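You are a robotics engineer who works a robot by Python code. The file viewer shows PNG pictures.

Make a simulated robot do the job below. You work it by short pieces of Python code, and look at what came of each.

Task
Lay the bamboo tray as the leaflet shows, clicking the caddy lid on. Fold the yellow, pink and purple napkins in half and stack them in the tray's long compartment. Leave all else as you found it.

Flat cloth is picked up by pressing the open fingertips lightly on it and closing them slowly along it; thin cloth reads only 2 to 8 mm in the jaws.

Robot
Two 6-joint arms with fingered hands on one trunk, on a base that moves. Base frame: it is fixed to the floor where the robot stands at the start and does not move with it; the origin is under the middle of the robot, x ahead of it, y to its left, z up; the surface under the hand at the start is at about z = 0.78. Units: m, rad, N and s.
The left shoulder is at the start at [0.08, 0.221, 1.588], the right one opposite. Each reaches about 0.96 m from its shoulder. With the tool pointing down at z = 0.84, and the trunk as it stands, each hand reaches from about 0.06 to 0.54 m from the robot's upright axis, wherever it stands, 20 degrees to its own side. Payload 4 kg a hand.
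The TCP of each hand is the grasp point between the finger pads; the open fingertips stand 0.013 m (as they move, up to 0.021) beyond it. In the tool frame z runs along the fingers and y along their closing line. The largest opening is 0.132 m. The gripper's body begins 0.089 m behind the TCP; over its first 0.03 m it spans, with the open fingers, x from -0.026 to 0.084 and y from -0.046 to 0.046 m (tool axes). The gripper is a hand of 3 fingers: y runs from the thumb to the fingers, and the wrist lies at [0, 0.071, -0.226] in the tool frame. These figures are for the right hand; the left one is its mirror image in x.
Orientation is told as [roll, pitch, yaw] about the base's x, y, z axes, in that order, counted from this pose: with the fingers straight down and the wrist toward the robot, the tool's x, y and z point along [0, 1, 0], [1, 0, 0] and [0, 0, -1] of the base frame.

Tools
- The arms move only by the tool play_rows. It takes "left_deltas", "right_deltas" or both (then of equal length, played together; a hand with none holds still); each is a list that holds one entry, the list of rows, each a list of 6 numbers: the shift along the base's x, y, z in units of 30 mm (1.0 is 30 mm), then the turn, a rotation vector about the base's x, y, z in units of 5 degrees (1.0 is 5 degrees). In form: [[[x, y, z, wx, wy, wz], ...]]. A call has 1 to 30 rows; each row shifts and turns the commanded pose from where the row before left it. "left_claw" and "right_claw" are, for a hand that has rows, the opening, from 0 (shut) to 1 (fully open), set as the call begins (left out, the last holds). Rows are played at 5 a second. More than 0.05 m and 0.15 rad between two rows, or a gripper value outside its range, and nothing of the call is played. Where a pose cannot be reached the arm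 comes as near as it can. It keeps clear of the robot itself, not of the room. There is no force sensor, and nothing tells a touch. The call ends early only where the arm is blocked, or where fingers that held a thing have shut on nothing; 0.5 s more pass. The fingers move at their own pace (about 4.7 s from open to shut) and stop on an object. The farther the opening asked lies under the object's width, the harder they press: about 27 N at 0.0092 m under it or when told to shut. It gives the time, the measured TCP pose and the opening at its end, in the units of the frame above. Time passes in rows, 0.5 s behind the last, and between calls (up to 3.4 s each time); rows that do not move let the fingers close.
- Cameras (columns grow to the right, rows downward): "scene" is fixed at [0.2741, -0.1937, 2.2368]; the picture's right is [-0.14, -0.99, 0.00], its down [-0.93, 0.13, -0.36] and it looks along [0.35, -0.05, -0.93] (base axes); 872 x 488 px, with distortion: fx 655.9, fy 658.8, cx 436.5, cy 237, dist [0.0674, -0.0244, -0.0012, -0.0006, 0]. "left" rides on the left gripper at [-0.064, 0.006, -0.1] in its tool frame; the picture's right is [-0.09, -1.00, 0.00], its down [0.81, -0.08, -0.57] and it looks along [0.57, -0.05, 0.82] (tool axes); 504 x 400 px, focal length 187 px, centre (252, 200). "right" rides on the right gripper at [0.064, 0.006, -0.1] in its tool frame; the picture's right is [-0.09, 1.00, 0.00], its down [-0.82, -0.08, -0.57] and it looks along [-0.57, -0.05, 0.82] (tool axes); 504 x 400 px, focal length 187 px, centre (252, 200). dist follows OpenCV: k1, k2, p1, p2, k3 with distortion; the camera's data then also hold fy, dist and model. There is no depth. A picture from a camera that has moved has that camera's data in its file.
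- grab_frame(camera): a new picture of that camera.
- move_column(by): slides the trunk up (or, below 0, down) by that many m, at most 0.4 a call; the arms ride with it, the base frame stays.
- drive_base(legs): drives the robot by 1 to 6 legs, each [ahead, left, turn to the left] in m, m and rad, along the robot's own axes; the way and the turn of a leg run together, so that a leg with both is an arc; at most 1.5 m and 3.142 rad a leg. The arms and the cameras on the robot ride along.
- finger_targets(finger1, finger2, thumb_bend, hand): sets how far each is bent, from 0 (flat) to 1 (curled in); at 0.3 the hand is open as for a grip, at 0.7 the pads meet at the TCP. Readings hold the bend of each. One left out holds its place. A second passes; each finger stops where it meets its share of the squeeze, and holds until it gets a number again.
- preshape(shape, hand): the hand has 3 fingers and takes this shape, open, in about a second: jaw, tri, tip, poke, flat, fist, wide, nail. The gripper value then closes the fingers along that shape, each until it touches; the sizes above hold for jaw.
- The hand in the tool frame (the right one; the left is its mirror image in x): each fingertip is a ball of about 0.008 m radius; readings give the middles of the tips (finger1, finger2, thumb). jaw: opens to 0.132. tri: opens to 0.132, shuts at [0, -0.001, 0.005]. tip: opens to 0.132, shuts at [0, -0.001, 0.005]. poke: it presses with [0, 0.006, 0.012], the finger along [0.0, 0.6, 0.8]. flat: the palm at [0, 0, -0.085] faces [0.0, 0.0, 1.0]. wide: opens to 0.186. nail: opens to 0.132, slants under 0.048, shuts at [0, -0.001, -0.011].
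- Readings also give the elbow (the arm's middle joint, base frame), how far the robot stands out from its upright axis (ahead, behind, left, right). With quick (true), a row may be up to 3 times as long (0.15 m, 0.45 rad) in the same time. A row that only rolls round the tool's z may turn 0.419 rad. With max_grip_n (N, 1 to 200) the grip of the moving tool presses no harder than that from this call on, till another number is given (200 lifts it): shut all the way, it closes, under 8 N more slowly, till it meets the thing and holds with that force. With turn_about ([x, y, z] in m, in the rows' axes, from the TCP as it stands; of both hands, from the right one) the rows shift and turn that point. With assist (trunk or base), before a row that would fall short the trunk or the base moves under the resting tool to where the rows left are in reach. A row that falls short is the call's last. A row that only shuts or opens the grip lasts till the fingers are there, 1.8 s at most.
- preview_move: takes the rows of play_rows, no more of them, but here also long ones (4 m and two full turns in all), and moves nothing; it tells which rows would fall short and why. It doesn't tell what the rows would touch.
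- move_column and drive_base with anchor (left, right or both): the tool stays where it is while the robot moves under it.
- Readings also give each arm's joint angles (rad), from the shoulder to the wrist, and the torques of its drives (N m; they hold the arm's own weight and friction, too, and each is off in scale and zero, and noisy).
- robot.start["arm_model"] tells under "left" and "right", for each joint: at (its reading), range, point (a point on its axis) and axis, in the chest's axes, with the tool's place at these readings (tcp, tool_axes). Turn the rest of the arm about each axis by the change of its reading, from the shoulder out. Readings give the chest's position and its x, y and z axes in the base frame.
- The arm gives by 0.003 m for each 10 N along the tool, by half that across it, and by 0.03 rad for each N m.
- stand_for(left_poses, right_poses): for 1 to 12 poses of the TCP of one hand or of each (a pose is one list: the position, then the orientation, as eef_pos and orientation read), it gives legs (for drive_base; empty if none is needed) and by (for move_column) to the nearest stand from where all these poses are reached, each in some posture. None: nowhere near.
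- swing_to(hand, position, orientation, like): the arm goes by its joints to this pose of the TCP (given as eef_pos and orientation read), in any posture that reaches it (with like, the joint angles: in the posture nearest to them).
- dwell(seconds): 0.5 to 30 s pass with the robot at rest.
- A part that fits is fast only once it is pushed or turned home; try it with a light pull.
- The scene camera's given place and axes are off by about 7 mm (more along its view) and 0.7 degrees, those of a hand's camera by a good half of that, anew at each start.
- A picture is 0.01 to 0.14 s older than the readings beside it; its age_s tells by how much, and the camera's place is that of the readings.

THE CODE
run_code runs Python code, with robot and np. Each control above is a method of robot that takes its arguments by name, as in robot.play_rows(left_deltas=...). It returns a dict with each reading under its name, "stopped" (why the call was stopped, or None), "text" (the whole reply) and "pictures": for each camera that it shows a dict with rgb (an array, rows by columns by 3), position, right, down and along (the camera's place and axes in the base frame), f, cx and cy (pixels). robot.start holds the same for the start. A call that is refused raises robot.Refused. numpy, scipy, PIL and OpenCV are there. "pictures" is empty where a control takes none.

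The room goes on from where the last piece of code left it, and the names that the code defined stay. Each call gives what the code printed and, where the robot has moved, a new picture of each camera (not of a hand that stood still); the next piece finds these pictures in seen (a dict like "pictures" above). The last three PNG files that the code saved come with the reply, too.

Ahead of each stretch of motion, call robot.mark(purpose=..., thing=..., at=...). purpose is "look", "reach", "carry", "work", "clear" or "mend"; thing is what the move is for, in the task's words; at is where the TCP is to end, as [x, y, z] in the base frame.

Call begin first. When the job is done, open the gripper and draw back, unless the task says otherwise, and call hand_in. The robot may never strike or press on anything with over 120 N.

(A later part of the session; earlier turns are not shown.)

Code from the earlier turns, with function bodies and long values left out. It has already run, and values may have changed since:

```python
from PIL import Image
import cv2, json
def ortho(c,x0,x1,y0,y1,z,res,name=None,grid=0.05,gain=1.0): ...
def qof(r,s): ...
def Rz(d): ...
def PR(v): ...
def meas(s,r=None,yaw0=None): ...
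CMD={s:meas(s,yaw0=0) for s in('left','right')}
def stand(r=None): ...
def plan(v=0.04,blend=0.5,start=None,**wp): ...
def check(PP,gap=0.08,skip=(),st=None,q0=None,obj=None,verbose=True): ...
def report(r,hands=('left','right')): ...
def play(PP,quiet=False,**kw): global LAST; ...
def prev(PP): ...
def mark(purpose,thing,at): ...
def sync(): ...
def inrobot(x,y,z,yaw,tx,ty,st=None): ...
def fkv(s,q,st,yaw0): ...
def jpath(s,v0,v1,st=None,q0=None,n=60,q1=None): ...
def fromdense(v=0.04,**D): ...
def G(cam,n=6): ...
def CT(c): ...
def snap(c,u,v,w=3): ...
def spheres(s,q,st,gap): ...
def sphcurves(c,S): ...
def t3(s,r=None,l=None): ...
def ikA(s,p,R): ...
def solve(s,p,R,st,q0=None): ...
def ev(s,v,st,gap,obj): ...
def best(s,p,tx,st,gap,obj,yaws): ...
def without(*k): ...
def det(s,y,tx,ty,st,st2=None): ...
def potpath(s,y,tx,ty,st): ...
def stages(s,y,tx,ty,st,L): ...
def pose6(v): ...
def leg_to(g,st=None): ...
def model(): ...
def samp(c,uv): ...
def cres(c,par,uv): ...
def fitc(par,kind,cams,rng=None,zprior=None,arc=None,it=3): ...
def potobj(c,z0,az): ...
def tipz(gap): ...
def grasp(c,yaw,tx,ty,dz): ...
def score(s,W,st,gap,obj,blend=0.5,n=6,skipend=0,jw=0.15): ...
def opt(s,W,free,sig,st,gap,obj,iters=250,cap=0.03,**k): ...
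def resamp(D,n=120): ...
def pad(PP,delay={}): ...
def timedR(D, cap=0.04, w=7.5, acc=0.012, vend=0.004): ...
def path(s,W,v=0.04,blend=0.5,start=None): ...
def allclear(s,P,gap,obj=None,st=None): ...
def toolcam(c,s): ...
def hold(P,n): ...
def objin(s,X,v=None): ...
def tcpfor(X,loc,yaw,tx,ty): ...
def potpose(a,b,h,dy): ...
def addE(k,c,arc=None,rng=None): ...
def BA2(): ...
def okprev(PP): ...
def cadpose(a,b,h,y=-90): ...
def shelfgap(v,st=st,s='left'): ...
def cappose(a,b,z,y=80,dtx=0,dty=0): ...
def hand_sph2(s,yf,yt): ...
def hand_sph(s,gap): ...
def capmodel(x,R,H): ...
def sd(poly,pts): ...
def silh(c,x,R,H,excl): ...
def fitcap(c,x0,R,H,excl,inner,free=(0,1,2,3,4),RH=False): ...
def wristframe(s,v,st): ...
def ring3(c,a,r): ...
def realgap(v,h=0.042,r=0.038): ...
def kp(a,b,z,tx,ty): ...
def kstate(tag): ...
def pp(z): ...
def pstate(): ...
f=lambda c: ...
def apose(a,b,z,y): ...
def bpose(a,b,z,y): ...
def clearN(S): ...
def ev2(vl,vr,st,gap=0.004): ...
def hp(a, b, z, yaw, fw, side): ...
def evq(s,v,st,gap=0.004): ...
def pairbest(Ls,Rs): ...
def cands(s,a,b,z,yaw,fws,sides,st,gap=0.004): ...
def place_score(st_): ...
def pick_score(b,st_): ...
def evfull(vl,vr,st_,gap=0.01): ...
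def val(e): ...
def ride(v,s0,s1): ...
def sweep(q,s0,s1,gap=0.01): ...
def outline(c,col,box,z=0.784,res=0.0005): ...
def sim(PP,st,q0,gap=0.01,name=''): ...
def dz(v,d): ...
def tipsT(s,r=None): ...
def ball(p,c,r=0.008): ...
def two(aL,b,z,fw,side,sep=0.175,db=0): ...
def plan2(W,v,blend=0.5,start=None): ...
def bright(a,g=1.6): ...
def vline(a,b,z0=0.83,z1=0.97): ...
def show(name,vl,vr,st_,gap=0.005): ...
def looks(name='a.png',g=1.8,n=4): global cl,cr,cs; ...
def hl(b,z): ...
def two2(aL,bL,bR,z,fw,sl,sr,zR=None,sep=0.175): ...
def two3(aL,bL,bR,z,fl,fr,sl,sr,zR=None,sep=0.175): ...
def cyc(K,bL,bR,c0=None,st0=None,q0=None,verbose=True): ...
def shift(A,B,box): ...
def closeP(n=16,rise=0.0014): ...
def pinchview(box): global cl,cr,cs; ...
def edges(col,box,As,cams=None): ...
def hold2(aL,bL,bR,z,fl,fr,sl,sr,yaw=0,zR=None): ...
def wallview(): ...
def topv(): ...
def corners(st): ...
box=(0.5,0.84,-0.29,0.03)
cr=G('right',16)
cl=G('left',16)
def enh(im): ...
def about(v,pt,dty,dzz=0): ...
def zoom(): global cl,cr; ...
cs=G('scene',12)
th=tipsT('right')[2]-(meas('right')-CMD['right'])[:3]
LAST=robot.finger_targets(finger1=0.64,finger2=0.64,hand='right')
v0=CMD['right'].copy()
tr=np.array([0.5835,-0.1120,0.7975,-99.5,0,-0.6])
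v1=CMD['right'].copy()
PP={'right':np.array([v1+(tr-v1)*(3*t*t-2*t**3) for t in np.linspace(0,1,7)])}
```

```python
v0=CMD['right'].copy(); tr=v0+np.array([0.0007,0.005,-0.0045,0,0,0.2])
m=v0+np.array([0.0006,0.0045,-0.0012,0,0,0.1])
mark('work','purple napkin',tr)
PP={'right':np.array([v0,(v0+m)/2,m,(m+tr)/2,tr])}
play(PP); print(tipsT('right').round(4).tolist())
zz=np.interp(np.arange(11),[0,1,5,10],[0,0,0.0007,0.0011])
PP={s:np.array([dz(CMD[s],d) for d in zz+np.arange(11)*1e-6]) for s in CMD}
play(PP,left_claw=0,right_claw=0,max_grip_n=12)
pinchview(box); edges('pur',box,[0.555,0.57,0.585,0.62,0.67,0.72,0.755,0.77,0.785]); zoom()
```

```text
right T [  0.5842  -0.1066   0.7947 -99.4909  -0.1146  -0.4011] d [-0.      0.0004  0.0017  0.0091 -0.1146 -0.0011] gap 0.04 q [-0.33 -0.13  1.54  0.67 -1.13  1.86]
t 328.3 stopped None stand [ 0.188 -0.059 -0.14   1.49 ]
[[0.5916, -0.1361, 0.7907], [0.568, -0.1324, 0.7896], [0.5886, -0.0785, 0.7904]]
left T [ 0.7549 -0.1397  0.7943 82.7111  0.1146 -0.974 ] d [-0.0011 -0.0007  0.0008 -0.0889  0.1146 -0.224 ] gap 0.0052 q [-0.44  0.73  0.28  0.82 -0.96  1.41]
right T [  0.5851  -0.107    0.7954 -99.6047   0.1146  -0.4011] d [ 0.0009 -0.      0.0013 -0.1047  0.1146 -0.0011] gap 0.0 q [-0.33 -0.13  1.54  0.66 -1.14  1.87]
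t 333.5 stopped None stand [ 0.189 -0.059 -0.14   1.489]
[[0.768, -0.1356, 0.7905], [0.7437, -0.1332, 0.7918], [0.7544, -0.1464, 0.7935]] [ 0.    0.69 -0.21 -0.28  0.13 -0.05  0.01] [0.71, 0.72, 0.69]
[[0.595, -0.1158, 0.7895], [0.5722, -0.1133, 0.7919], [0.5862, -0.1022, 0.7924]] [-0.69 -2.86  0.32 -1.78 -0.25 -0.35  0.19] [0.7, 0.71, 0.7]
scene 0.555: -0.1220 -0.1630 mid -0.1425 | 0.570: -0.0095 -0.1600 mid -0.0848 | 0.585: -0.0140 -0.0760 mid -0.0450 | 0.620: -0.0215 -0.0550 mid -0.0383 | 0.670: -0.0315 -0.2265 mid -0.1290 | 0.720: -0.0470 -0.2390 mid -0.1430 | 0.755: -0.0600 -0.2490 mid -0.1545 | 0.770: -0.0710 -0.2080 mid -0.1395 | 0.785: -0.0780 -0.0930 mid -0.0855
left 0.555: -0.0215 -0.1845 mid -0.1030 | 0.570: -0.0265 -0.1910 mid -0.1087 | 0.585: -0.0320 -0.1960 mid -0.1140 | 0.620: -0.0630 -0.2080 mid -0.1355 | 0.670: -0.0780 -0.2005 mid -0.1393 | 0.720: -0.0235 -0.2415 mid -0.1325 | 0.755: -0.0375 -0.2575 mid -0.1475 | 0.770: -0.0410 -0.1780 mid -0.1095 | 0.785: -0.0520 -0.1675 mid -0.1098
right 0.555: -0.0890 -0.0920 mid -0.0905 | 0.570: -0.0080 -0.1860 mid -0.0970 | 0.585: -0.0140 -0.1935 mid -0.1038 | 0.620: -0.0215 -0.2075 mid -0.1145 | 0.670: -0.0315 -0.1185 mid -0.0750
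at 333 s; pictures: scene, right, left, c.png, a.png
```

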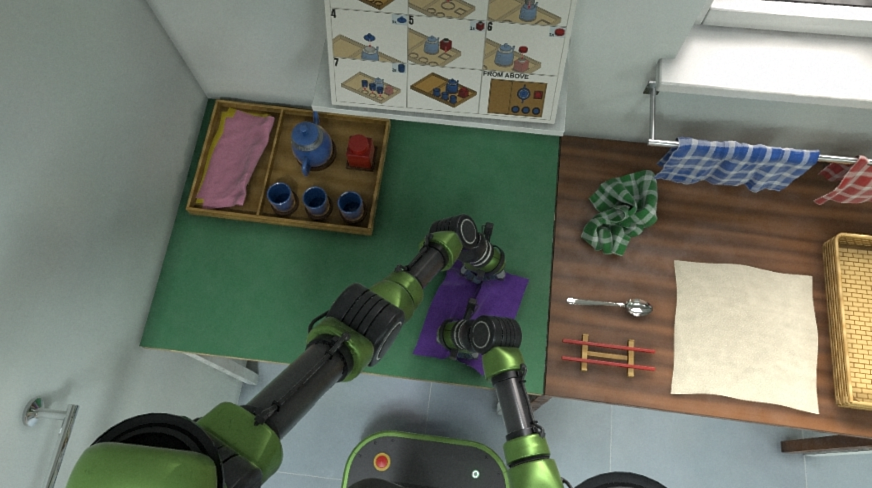

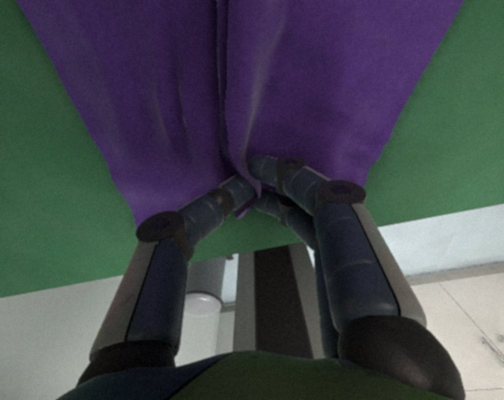

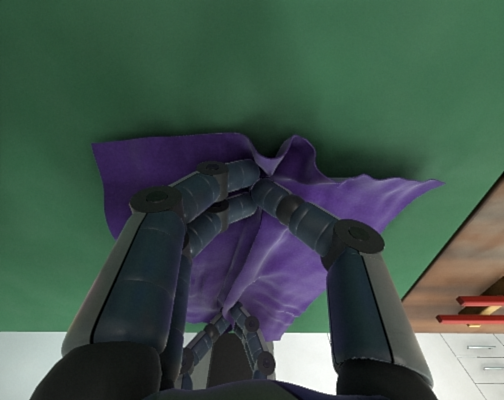

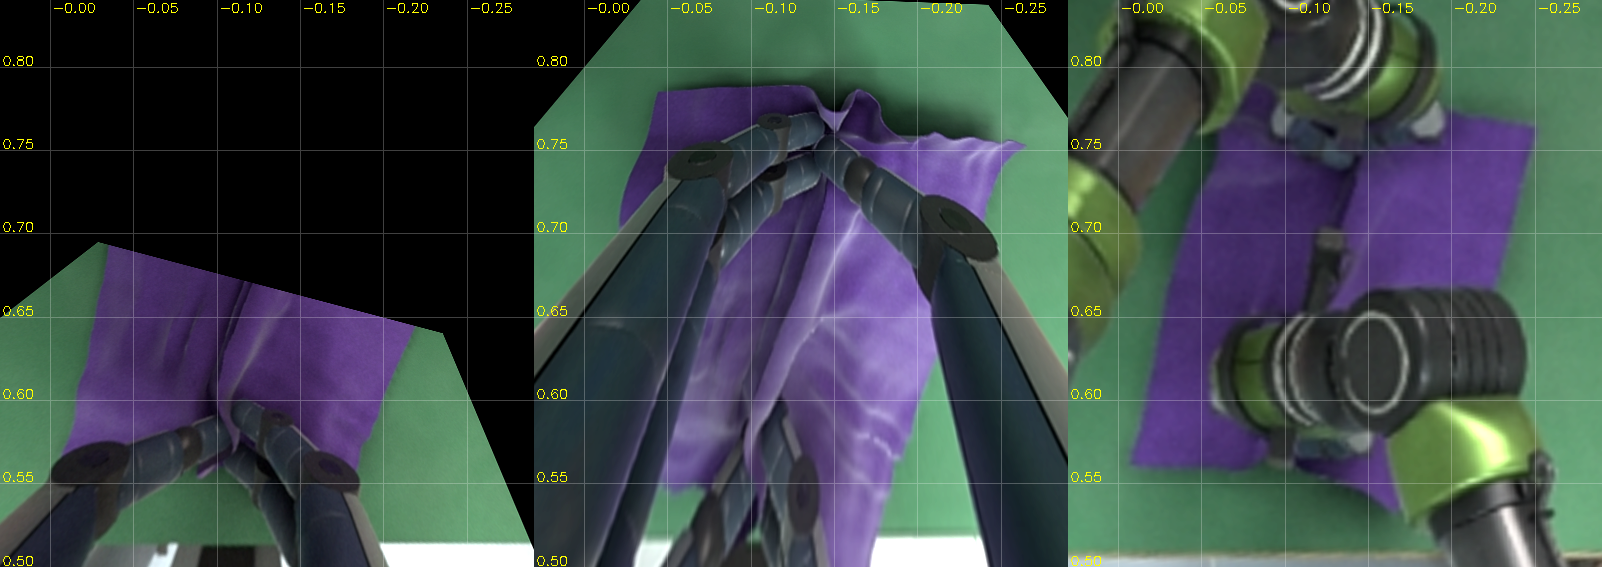

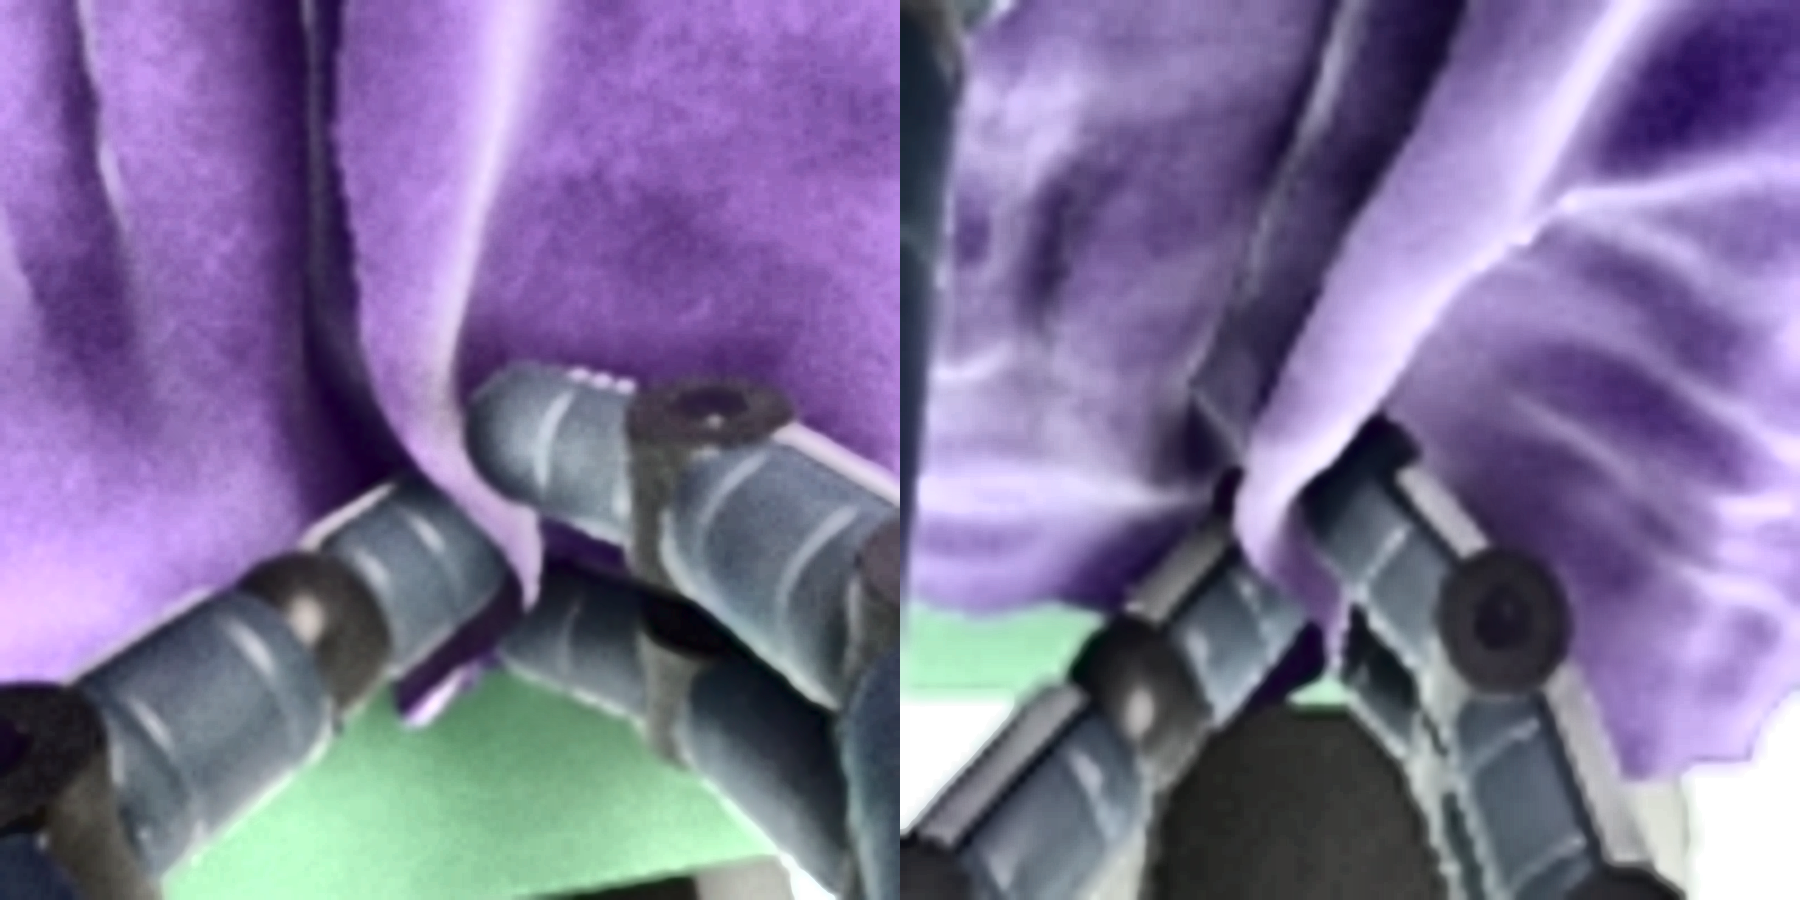

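```python
def zoomL():
    global cl,cs
    cl=G('left',16); cs=G('scene',12)
    a=enh(np.array(Image.fromarray(bright(cl['rgb'][110:270,175:335],2.0)).resize((900,900),Image.BICUBIC)))
    Image.fromarray(np.hstack([a,cv2.resize(ortho(CT(cs),0.51,0.81,-0.28,0.02,0.783,0.0003,grid=0.02,gain=1.8),(900,900))])).save('a.png')
zoomL()
Image.fromarray(bright(cl['rgb'],2.0)).resize((1260,1000),Image.BICUBIC).save('b.png')
```

```text
at 333 s; pictures: a.png, b.png
```

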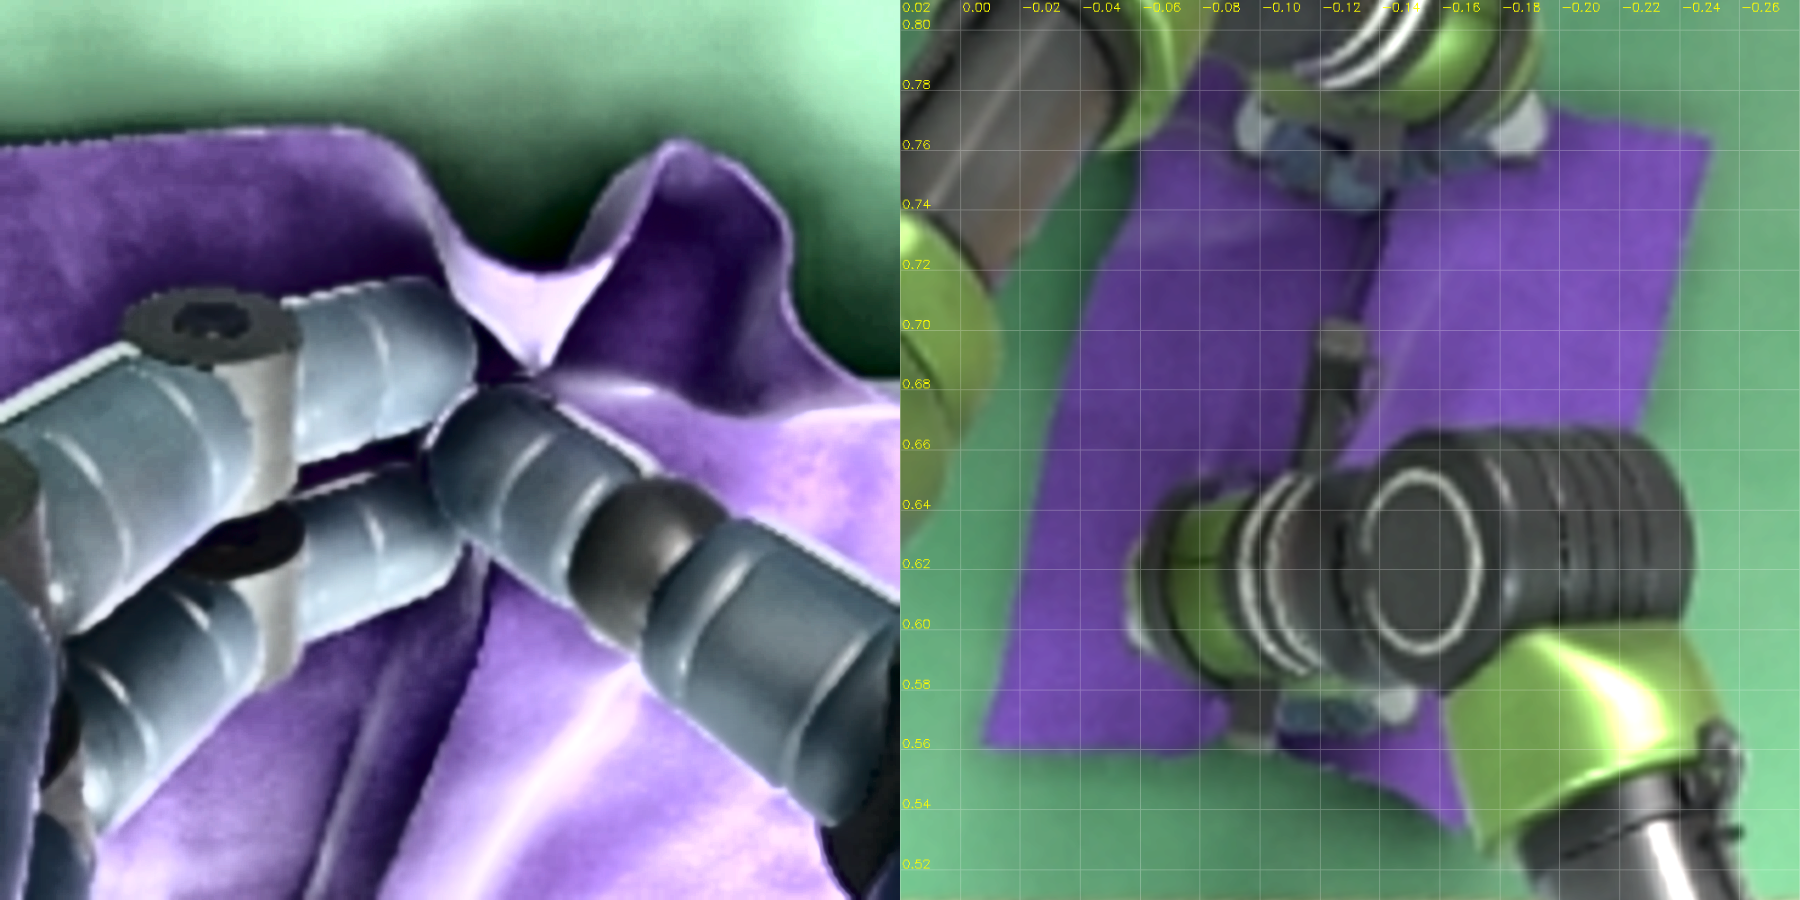

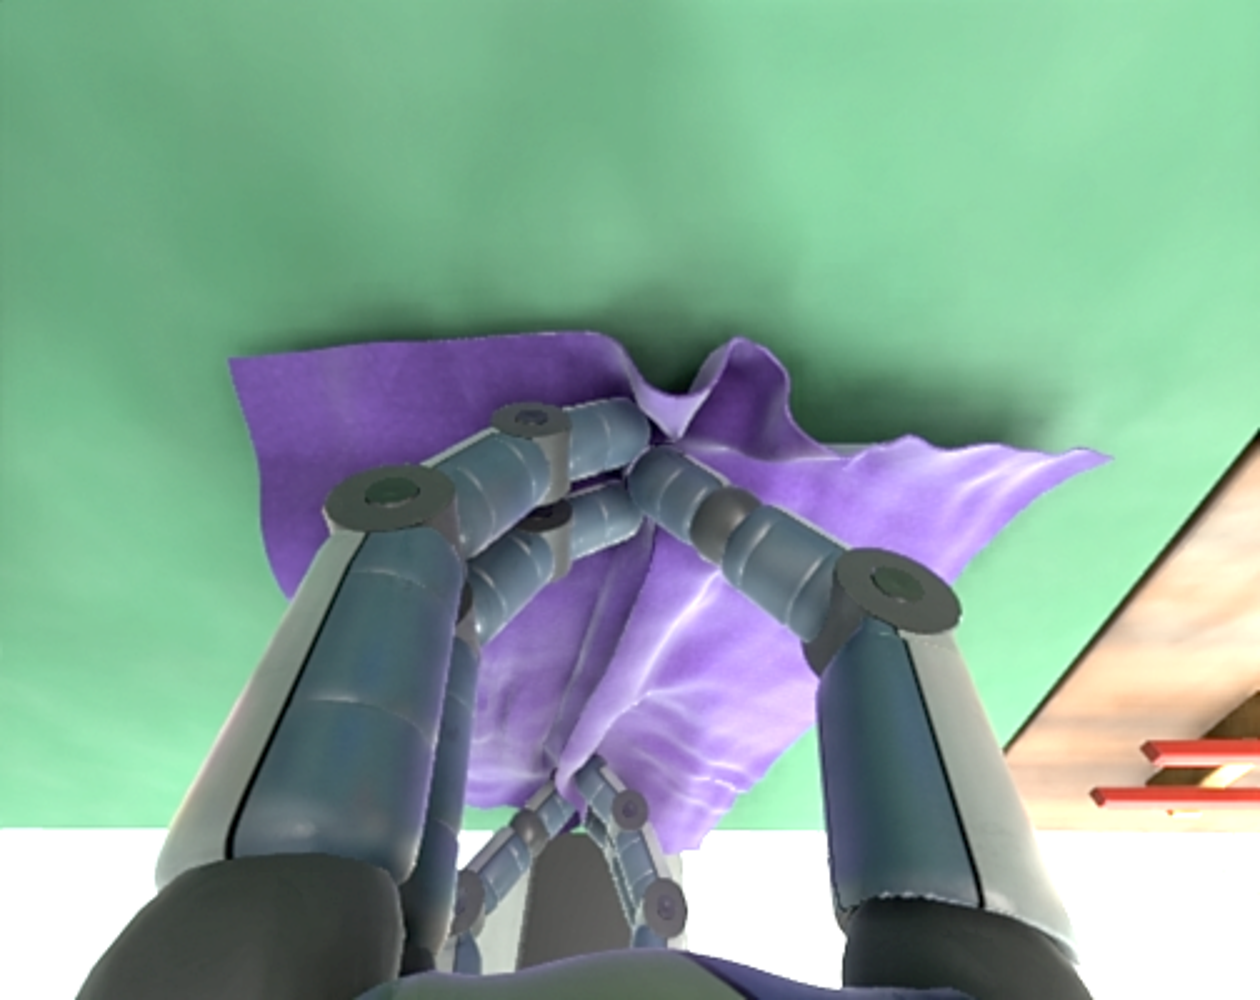

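```python
v0=CMD['left'].copy(); tl=v0+np.array([-0.002,-0.004,0.013,-3,0,0])
mark('mend','purple napkin',tl)
PP={'left':np.array([v0+(tl-v0)*t for t in (0,0.15,0.3,0.45,0.6,0.7,0.8,0.88,0.94,0.98,1)])}
r=play(PP,left_claw=0.45)
pinchview(box); edges('pur',box,[0.555,0.585,0.62,0.67,0.72,0.74,0.755,0.77,0.785]); zoomL()
```

```text
left T [ 0.7541 -0.1439  0.8072 79.671  -0.2291 -1.2032] d [ 0.0001 -0.0009  0.0007 -0.129  -0.2291 -0.4532] gap 0.0596 q [-0.45  0.66  0.46  0.77 -1.06  1.47]
t 335.7 stopped None stand [ 0.189 -0.059 -0.14   1.49 ]
[[0.7725, -0.1088, 0.8034], [0.7493, -0.1047, 0.8026], [0.7475, -0.1829, 0.8022]] [ 0.42 -0.67 -0.03  0.99 -0.02 -0.23  0.12] [0.52, 0.52, 0.52]
[[0.5949, -0.1158, 0.7895], [0.5721, -0.1132, 0.7919], [0.5861, -0.1021, 0.7924]] [-0.21 -2.3  -0.03 -1.58 -0.12 -0.36  0.24] [0.7, 0.71, 0.7]
scene 0.555: -0.1215 -0.1635 mid -0.1425 | 0.585: -0.0145 -0.0755 mid -0.0450 | 0.620: -0.0205 -0.0555 mid -0.0380 | 0.670: -0.0290 -0.2315 mid -0.1303 | 0.720: -0.0420 -0.2495 mid -0.1458 | 0.740: -0.0460 -0.2585 mid -0.1522 | 0.755: -0.0465 -0.2555 mid -0.1510 | 0.770: -0.0735 -0.2320 mid -0.1527
left 0.555: 0.0145 -0.2585 mid -0.1220 | 0.585: 0.0055 -0.1960 mid -0.0953 | 0.620: -0.0065 -0.2545 mid -0.1305 | 0.670: -0.0235 -0.2240 mid -0.1237 | 0.720: -0.0865 -0.2525 mid -0.1695 | 0.740: -0.1060 -0.2610 mid -0.1835 | 0.755: -0.1050 -0.2410 mid -0.1730 | 0.770: -0.0470 -0.2015 mid -0.1242 | 0.785: -0.0490 -0.1375 mid -0.0932
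right 0.585: -0.0140 -0.1950 mid -0.1045 | 0.620: -0.0205 -0.2105 mid -0.1155 | 0.670: -0.0300 -0.1195 mid -0.0747
at 336 s; pictures: scene, left, c.png, a.png
```

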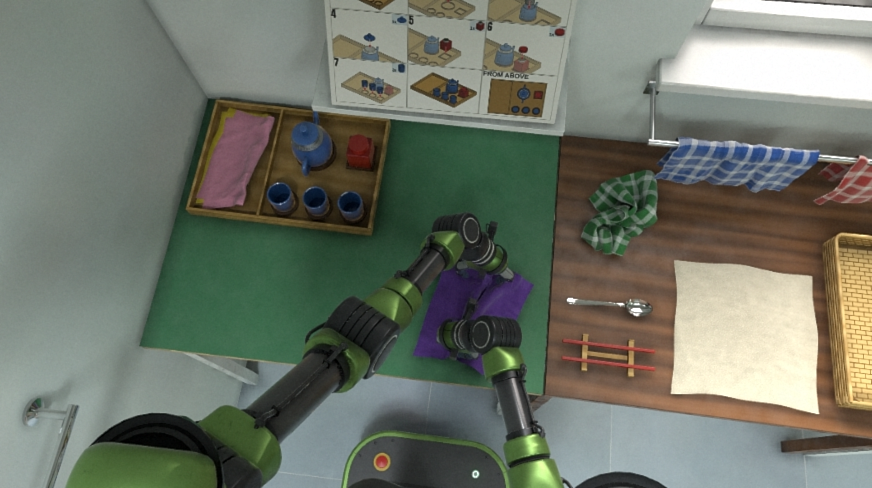

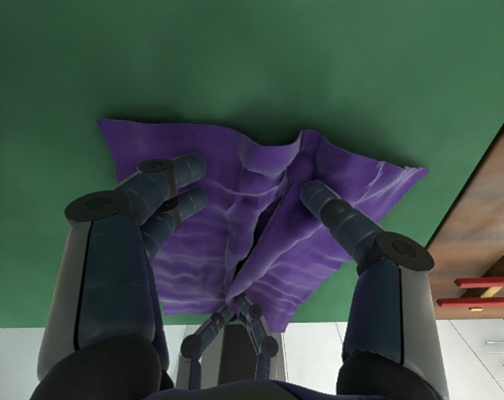

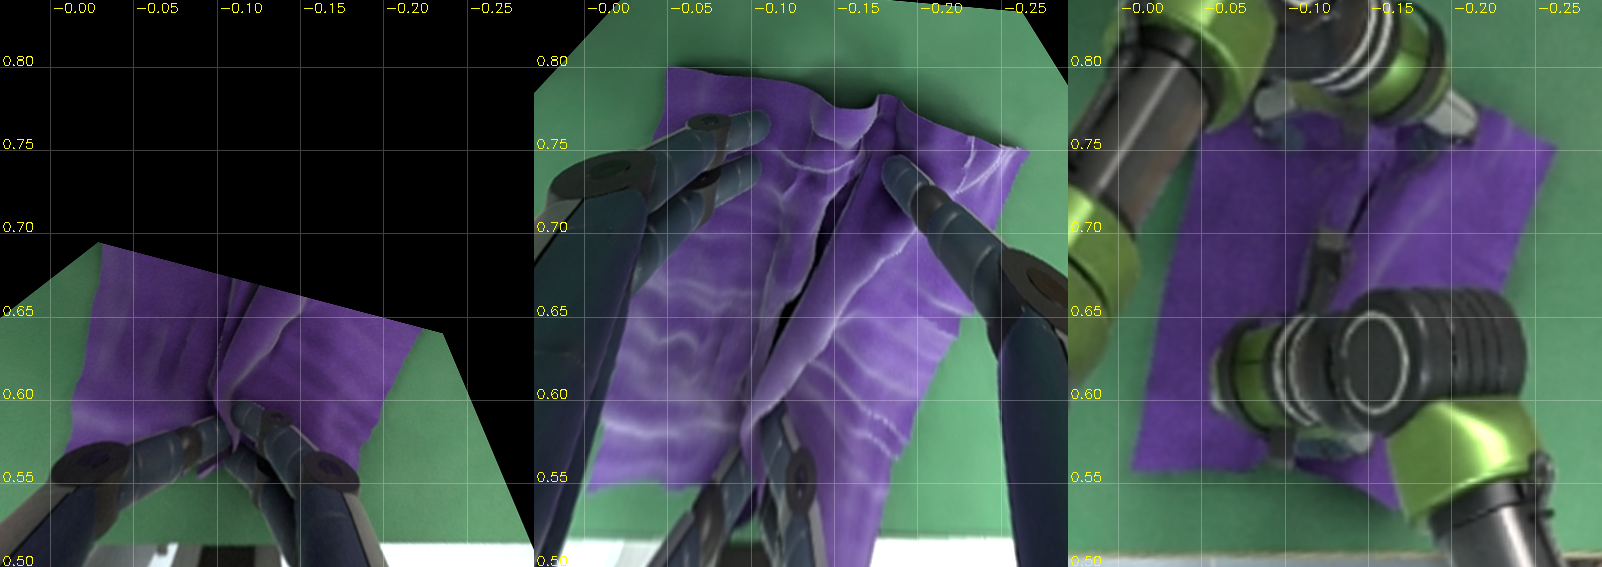

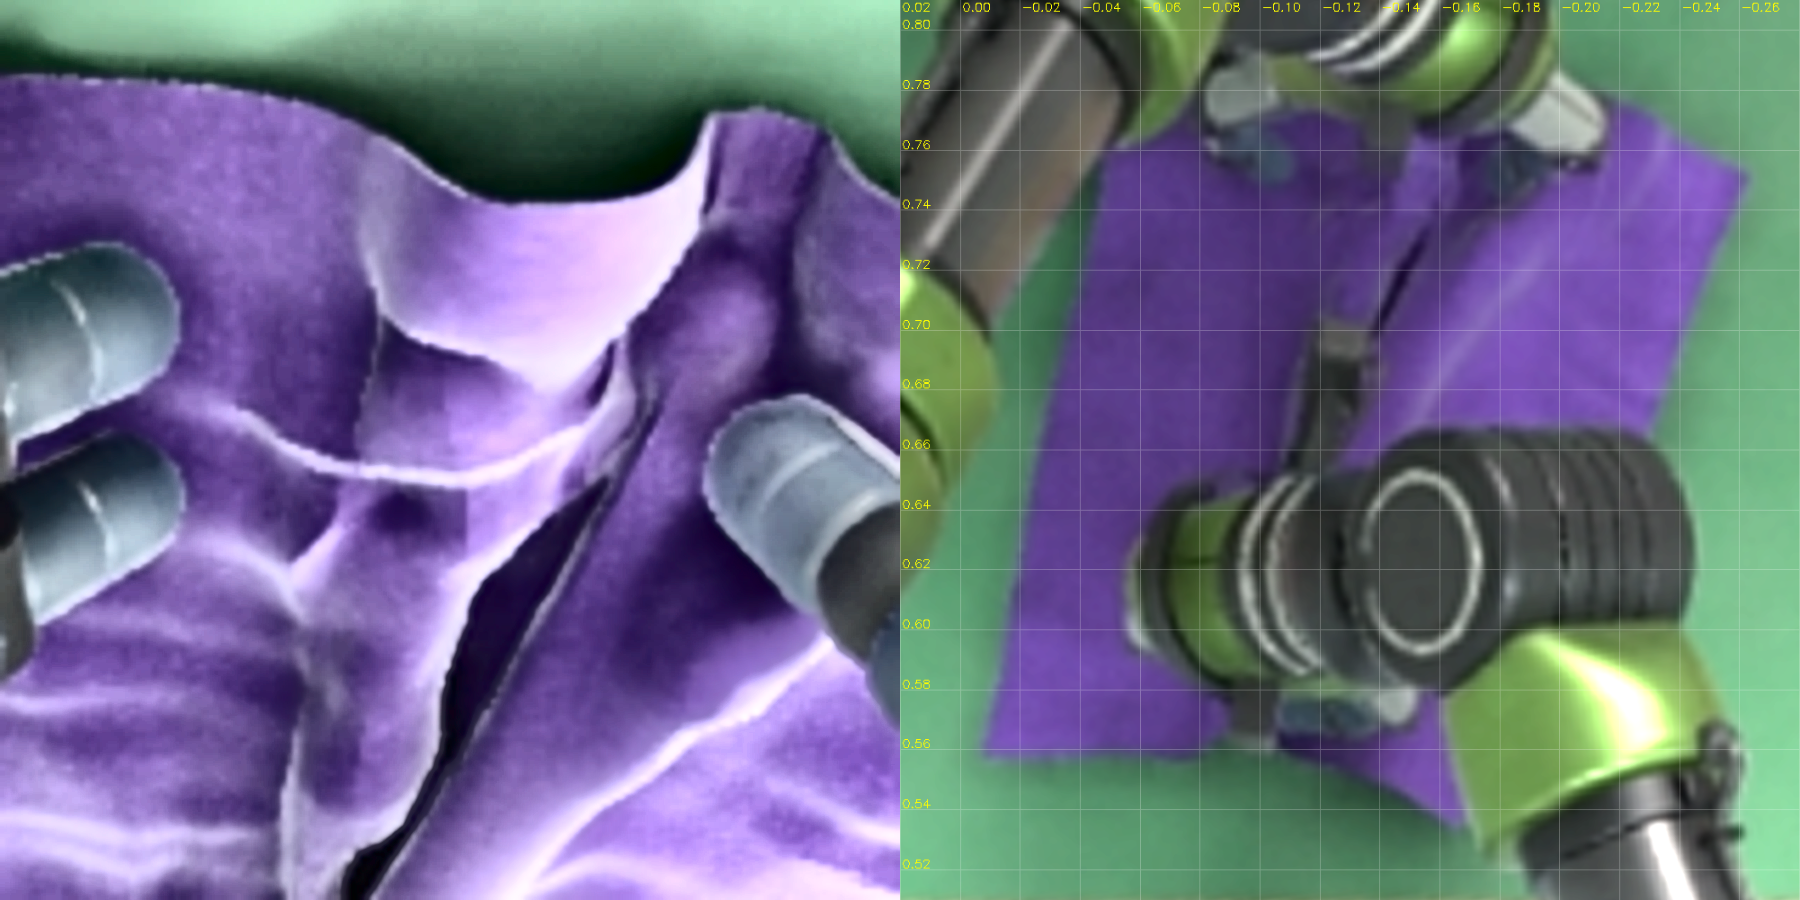

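```python
v0=CMD['left'].copy()
m=np.array([0.7545,-0.1520,0.8035,76.5,0.2,-0.6]); tl=np.array([0.7548,-0.1525,0.7922,76.5,0.2,-0.6])
PP=plan(left=[m,tl],v=[0.004,0.004]); print(len(PP['left']))
assert okprev(PP)
mark('reach','purple napkin',tl)
play(PP,left_claw=0.378)
pinchview(box); edges('pur',box,[0.555,0.585,0.62,0.67,0.72,0.74,0.755,0.77,0.785]); zoomL()
```

```text
8
left hand would fall short: row 5, 7 (row 5: the arm is stretched; short by 0.006 m and 0.017 rad; the last pose is in reach with the trunk moved by -0.15 m; with assist the robot looks for a place from which the rows are in reach)
left fingertips at the last pose, as now bent (base frame): [[0.72, -0.312, 0.788], [0.699, -0.3, 0.788], [0.673, -0.374, 0.788]]
Traceback (most recent call last):
  File "code195", line 4, in <module>
    assert okprev(PP)
           ~~~~~~^^^^
AssertionError
at 336 s; pictures: scene
```

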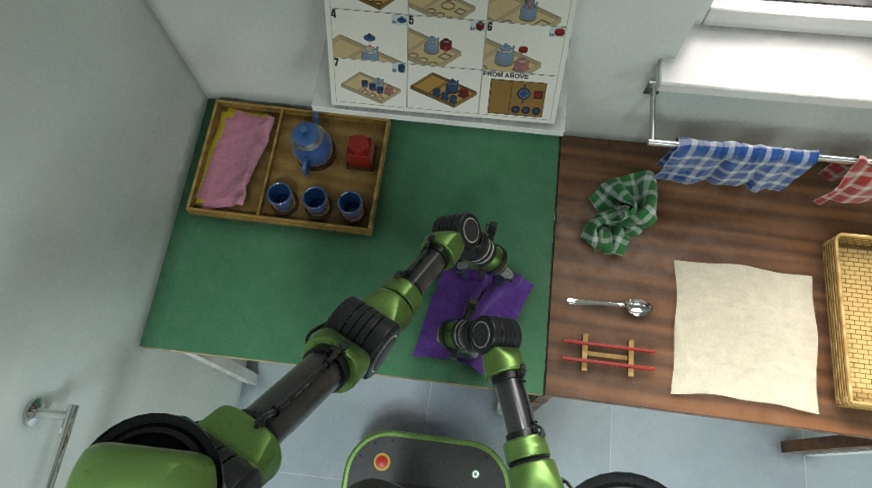

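```python
mark('reach','purple napkin',tl)
PP={'left':np.array([v0+(m-v0)*t for t in (0,0.25,0.6,0.9,1)]),'right':np.array([dz(CMD['right'],d) for d in (0,0.001,0.002,0.003,0.0035)])}
assert okprev(PP)
play(PP,left_claw=0.378)
LAST=robot.move_column(by=-0.03,anchor='both'); report(LAST)
for s in CMD: print(s,tipsT(s).round(4).tolist())
pinchview(box); zoomL()
```

```text
left hand would fall short: row 3 (row 3: the arm is stretched; short by 0.003 m and 0.017 rad; the last pose is in reach with the trunk moved by -0.1 m; with assist the robot looks for a place from which the rows are in reach)
left fingertips at the last pose, as now bent (base frame): [[0.72, -0.311, 0.799], [0.699, -0.3, 0.799], [0.673, -0.373, 0.799]]
right fingertips at the last pose, as now bent (base frame): [[0.546, -0.263, 0.792], [0.524, -0.254, 0.793], [0.54, -0.247, 0.794]]
Traceback (most recent call last):
  File "code196", line 3, in <module>
    assert okprev(PP)
           ~~~~~~^^^^
AssertionError
at 336 s; pictures: scene
```

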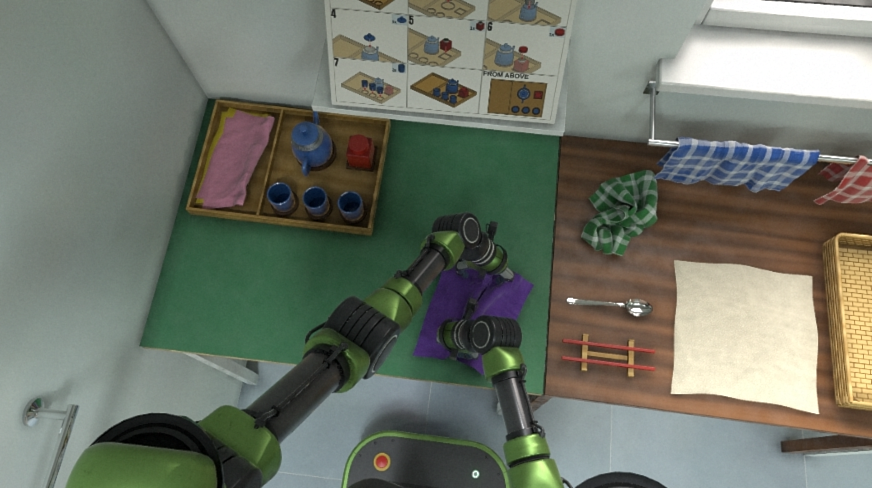

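```python
st=stand()
for zc in (1.47,1.46,1.45,1.44):
    s2=(st[0],st[1],st[2],zc); print(zc,[ (solve(s,*PR(v),s2,qof(LAST,s))[0].round(2).tolist()) for s,v in (('left',tl),('right',CMD['right']))],evfull(tl,CMD['right'],s2,0.05))
mark('reach','purple napkin',tl)
PP={'right':np.array([dz(CMD['right'],d) for d in (0,0.002,0.004)])}
play(PP,quiet=True)
LAST=robot.move_column(by=-0.04,anchor='both'); report(LAST)
for s in CMD: print(s,tipsT(s).round(4).tolist())
pinchview(box); zoomL()
```

```text
1.47 [[-0.46, 0.76, 0.28, 0.8, -1.04, 1.37], [-0.33, -0.13, 1.6, 0.65, -1.18, 1.9]] None
1.46 [[-0.46, 0.68, 0.48, 0.76, -1.12, 1.46], [-0.33, -0.14, 1.64, 0.65, -1.21, 1.92]] {'env': np.float64(0.053), 'jm': np.float64(0.44), 'hh': np.float64(0.052)}
1.45 [[-0.46, 0.64, 0.59, 0.74, -1.17, 1.51], [-0.33, -0.14, 1.67, 0.64, -1.23, 1.94]] {'env': np.float64(0.053), 'jm': np.float64(0.55), 'hh': np.float64(0.052)}
1.44 [[-0.46, 0.61, 0.67, 0.72, -1.21, 1.55], [-0.33, -0.15, 1.7, 0.63, -1.25, 1.96]] {'env': np.float64(0.053), 'jm': np.float64(0.63), 'hh': np.float64(0.052)}
left T [ 0.7534 -0.1442  0.8072 79.6722 -0.1146 -1.2032] d [-0.0006 -0.0012  0.0007 -0.1278 -0.1146 -0.4532] gap 0.0596 q [-0.45  0.55  0.79  0.7  -1.22  1.64]
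right T [  0.5841  -0.1076   0.7987 -99.6051   0.      -0.4011] d [-0.0001 -0.0006  0.0006 -0.1051  0.     -0.0011] gap 0.0 q [-0.33 -0.15  1.69  0.63 -1.24  1.95]
t 338.2 stopped None stand [ 0.189 -0.059 -0.14   1.45 ]
left [[0.7718, -0.1091, 0.8034], [0.7485, -0.105, 0.8027], [0.7468, -0.1832, 0.8022]]
right [[0.594, -0.1164, 0.7927], [0.5712, -0.1139, 0.7953], [0.5852, -0.1027, 0.7957]]
[[0.7718, -0.1091, 0.8034], [0.7485, -0.105, 0.8027], [0.7468, -0.1832, 0.8022]] [ 0.4  -1.14 -0.17  1.15  0.07 -0.02  0.08] [0.52, 0.52, 0.52]
[[0.594, -0.1164, 0.7927], [0.5712, -0.1139, 0.7953], [0.5852, -0.1027, 0.7957]] [-0.39 -0.91 -0.02  0.27 -0.12 -0.11  0.15] [0.7, 0.71, 0.7]
at 338 s; pictures: scene, right, c.png, a.png
```

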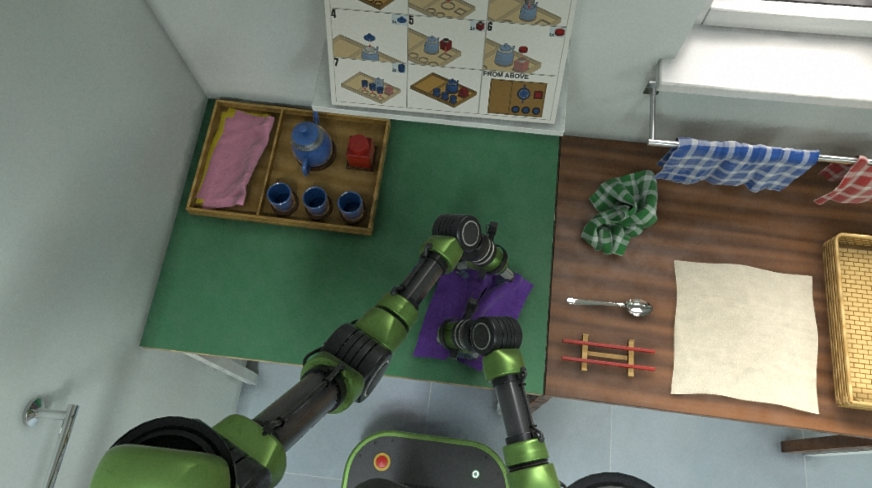

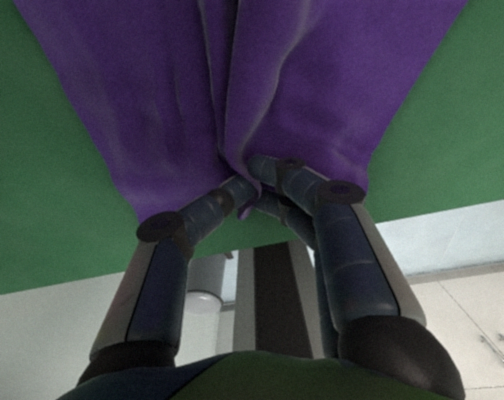

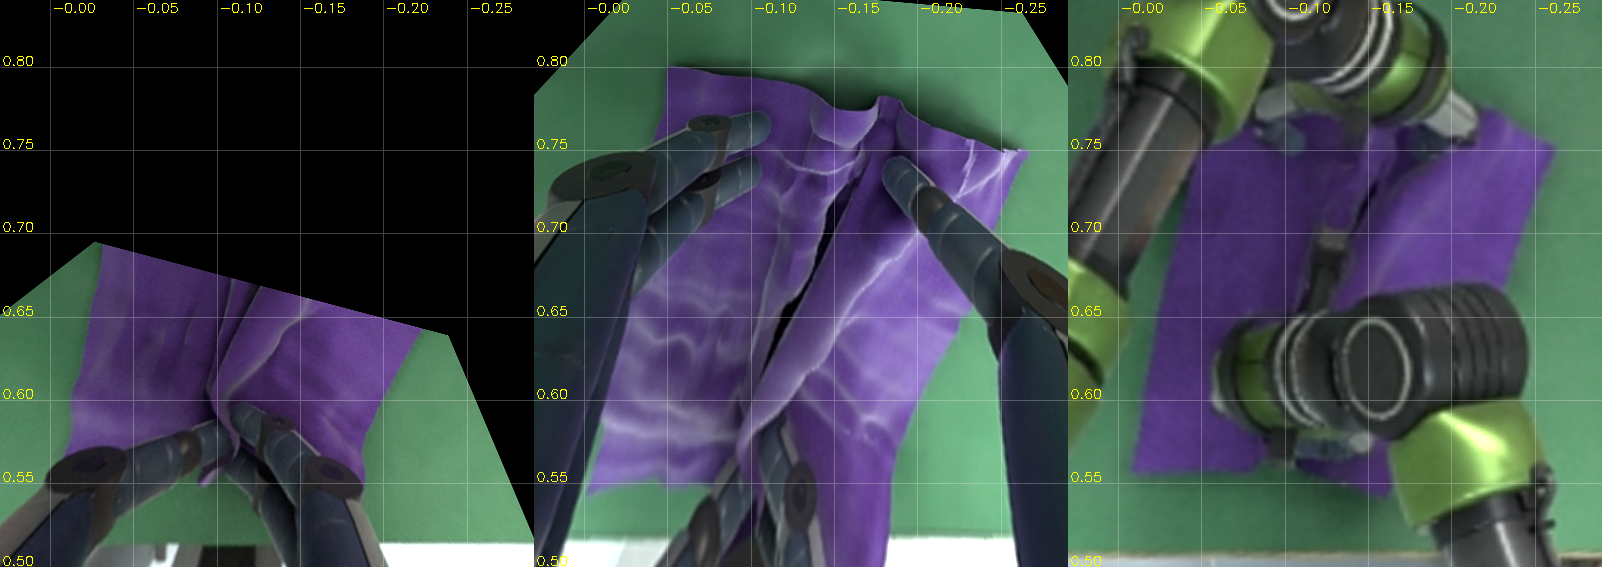

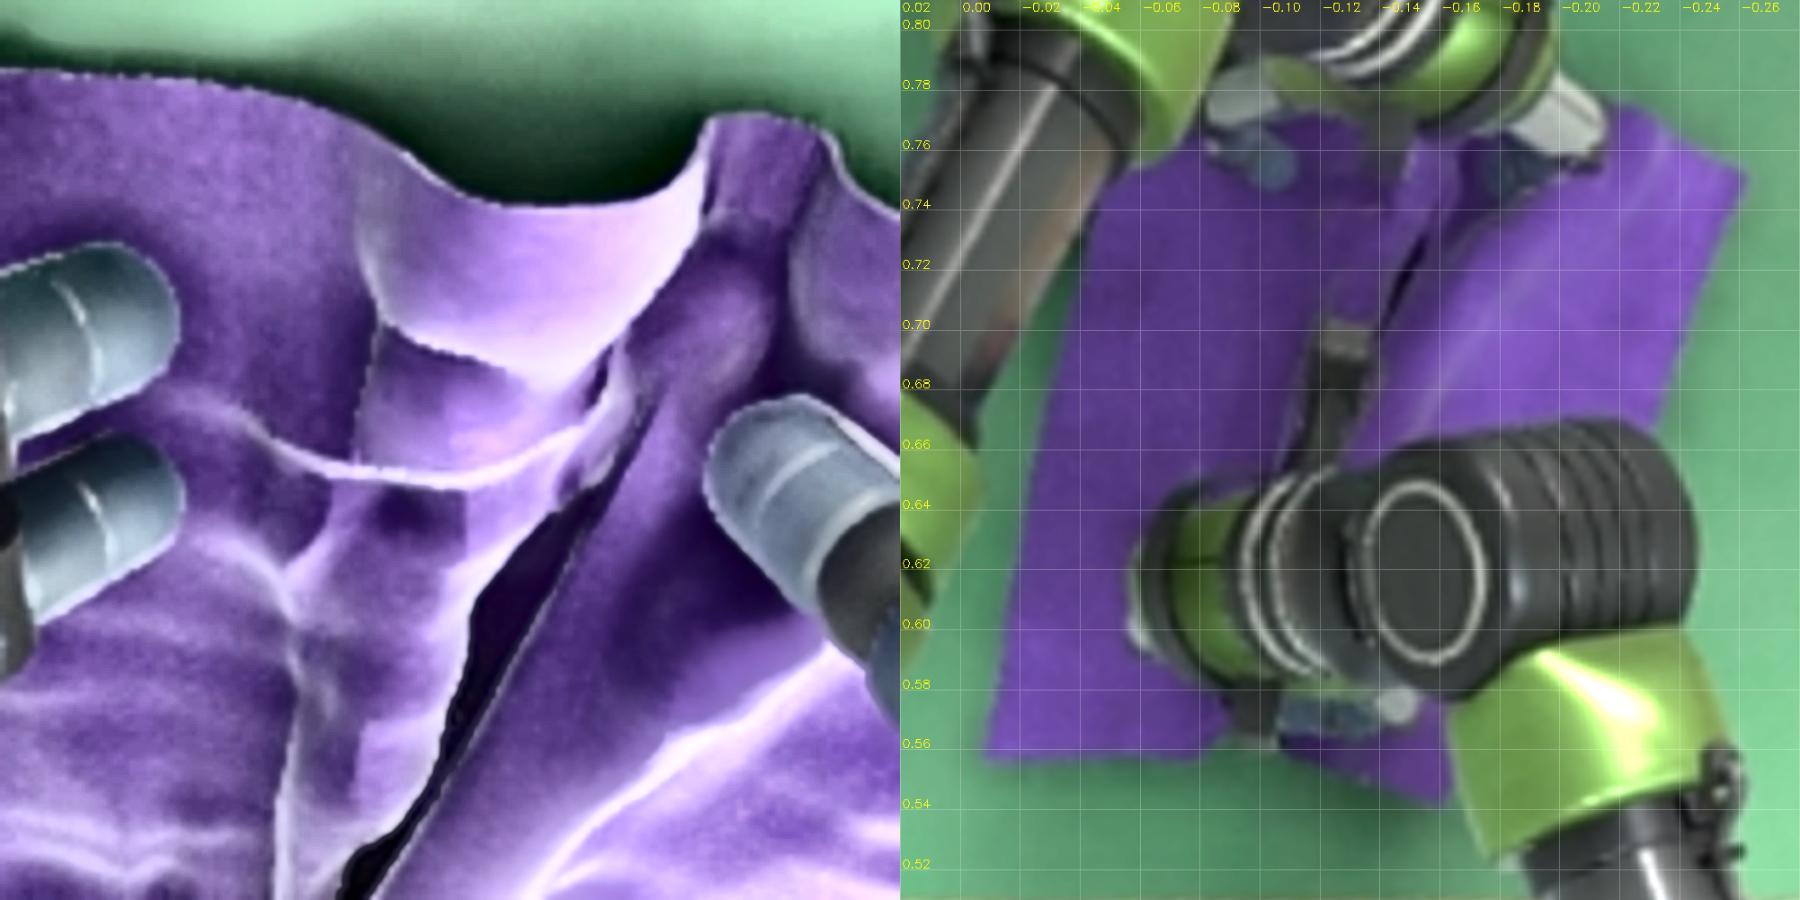

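```python
m=np.array([0.7552,-0.1515,0.8035,76.0,0.2,-0.5]); tl=np.array([0.7555,-0.1522,0.7924,76.0,0.2,-0.5])
PP=plan(left=[m,tl],v=[0.004,0.004]); print(len(PP['left']))
assert okprev(PP)
mark('reach','purple napkin',tl)
play(PP,left_claw=0.378)
pinchview(box); edges('pur',box,[0.555,0.585,0.62,0.67,0.72,0.74,0.755,0.77,0.785]); zoomL()
```

```text
9
left T [ 0.7549 -0.1533  0.7946 75.8941  0.4011 -0.6303] d [-0.0006 -0.0011  0.0022 -0.1059  0.2011 -0.1303] gap 0.0496 q [-0.46  0.64  0.59  0.74 -1.18  1.51]
t 340.3 stopped None stand [ 0.188 -0.059 -0.14   1.45 ]
[[0.774, -0.1247, 0.7897], [0.7507, -0.1186, 0.7887], [0.7464, -0.1865, 0.7909]] [ 0.75 -0.66  0.02  0.8  -0.13  0.51 -0.15] [0.55, 0.55, 0.55]
[[0.5941, -0.1157, 0.7921], [0.5713, -0.1131, 0.7947], [0.5854, -0.102, 0.7951]] [ 0.32 -1.19 -0.07  0.8  -0.01  0.05 -0.05] [0.7, 0.71, 0.7]
scene 0.555: -0.1215 -0.1625 mid -0.1420 | 0.585: -0.0140 -0.0750 mid -0.0445 | 0.620: -0.0195 -0.0550 mid -0.0373 | 0.670: -0.0285 -0.2335 mid -0.1310 | 0.720: -0.0405 -0.2520 mid -0.1462 | 0.740: -0.0450 -0.2615 mid -0.1532 | 0.755: -0.0545 -0.2515 mid -0.1530 | 0.770: -0.0825 -0.1180 mid -0.1003
left 0.555: -0.0035 -0.1835 mid -0.0935 | 0.585: 0.0010 -0.1935 mid -0.0963 | 0.620: -0.0110 -0.2410 mid -0.1260 | 0.670: -0.0460 -0.2250 mid -0.1355 | 0.720: -0.0870 -0.2550 mid -0.1710 | 0.740: -0.1205 -0.2650 mid -0.1928 | 0.755: -0.1255 -0.2315 mid -0.1785 | 0.770: -0.0460 -0.1930 mid -0.1195 | 0.785: -0.0480 -0.1420 mid -0.0950
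right 0.555: -0.1820 -0.1880 mid -0.1850 | 0.585: -0.0140 -0.1920 mid -0.1030 | 0.620: -0.0190 -0.2105 mid -0.1147 | 0.670: -0.0290 -0.1185 mid -0.0737
at 340 s; pictures: scene, left, c.png, a.png
```

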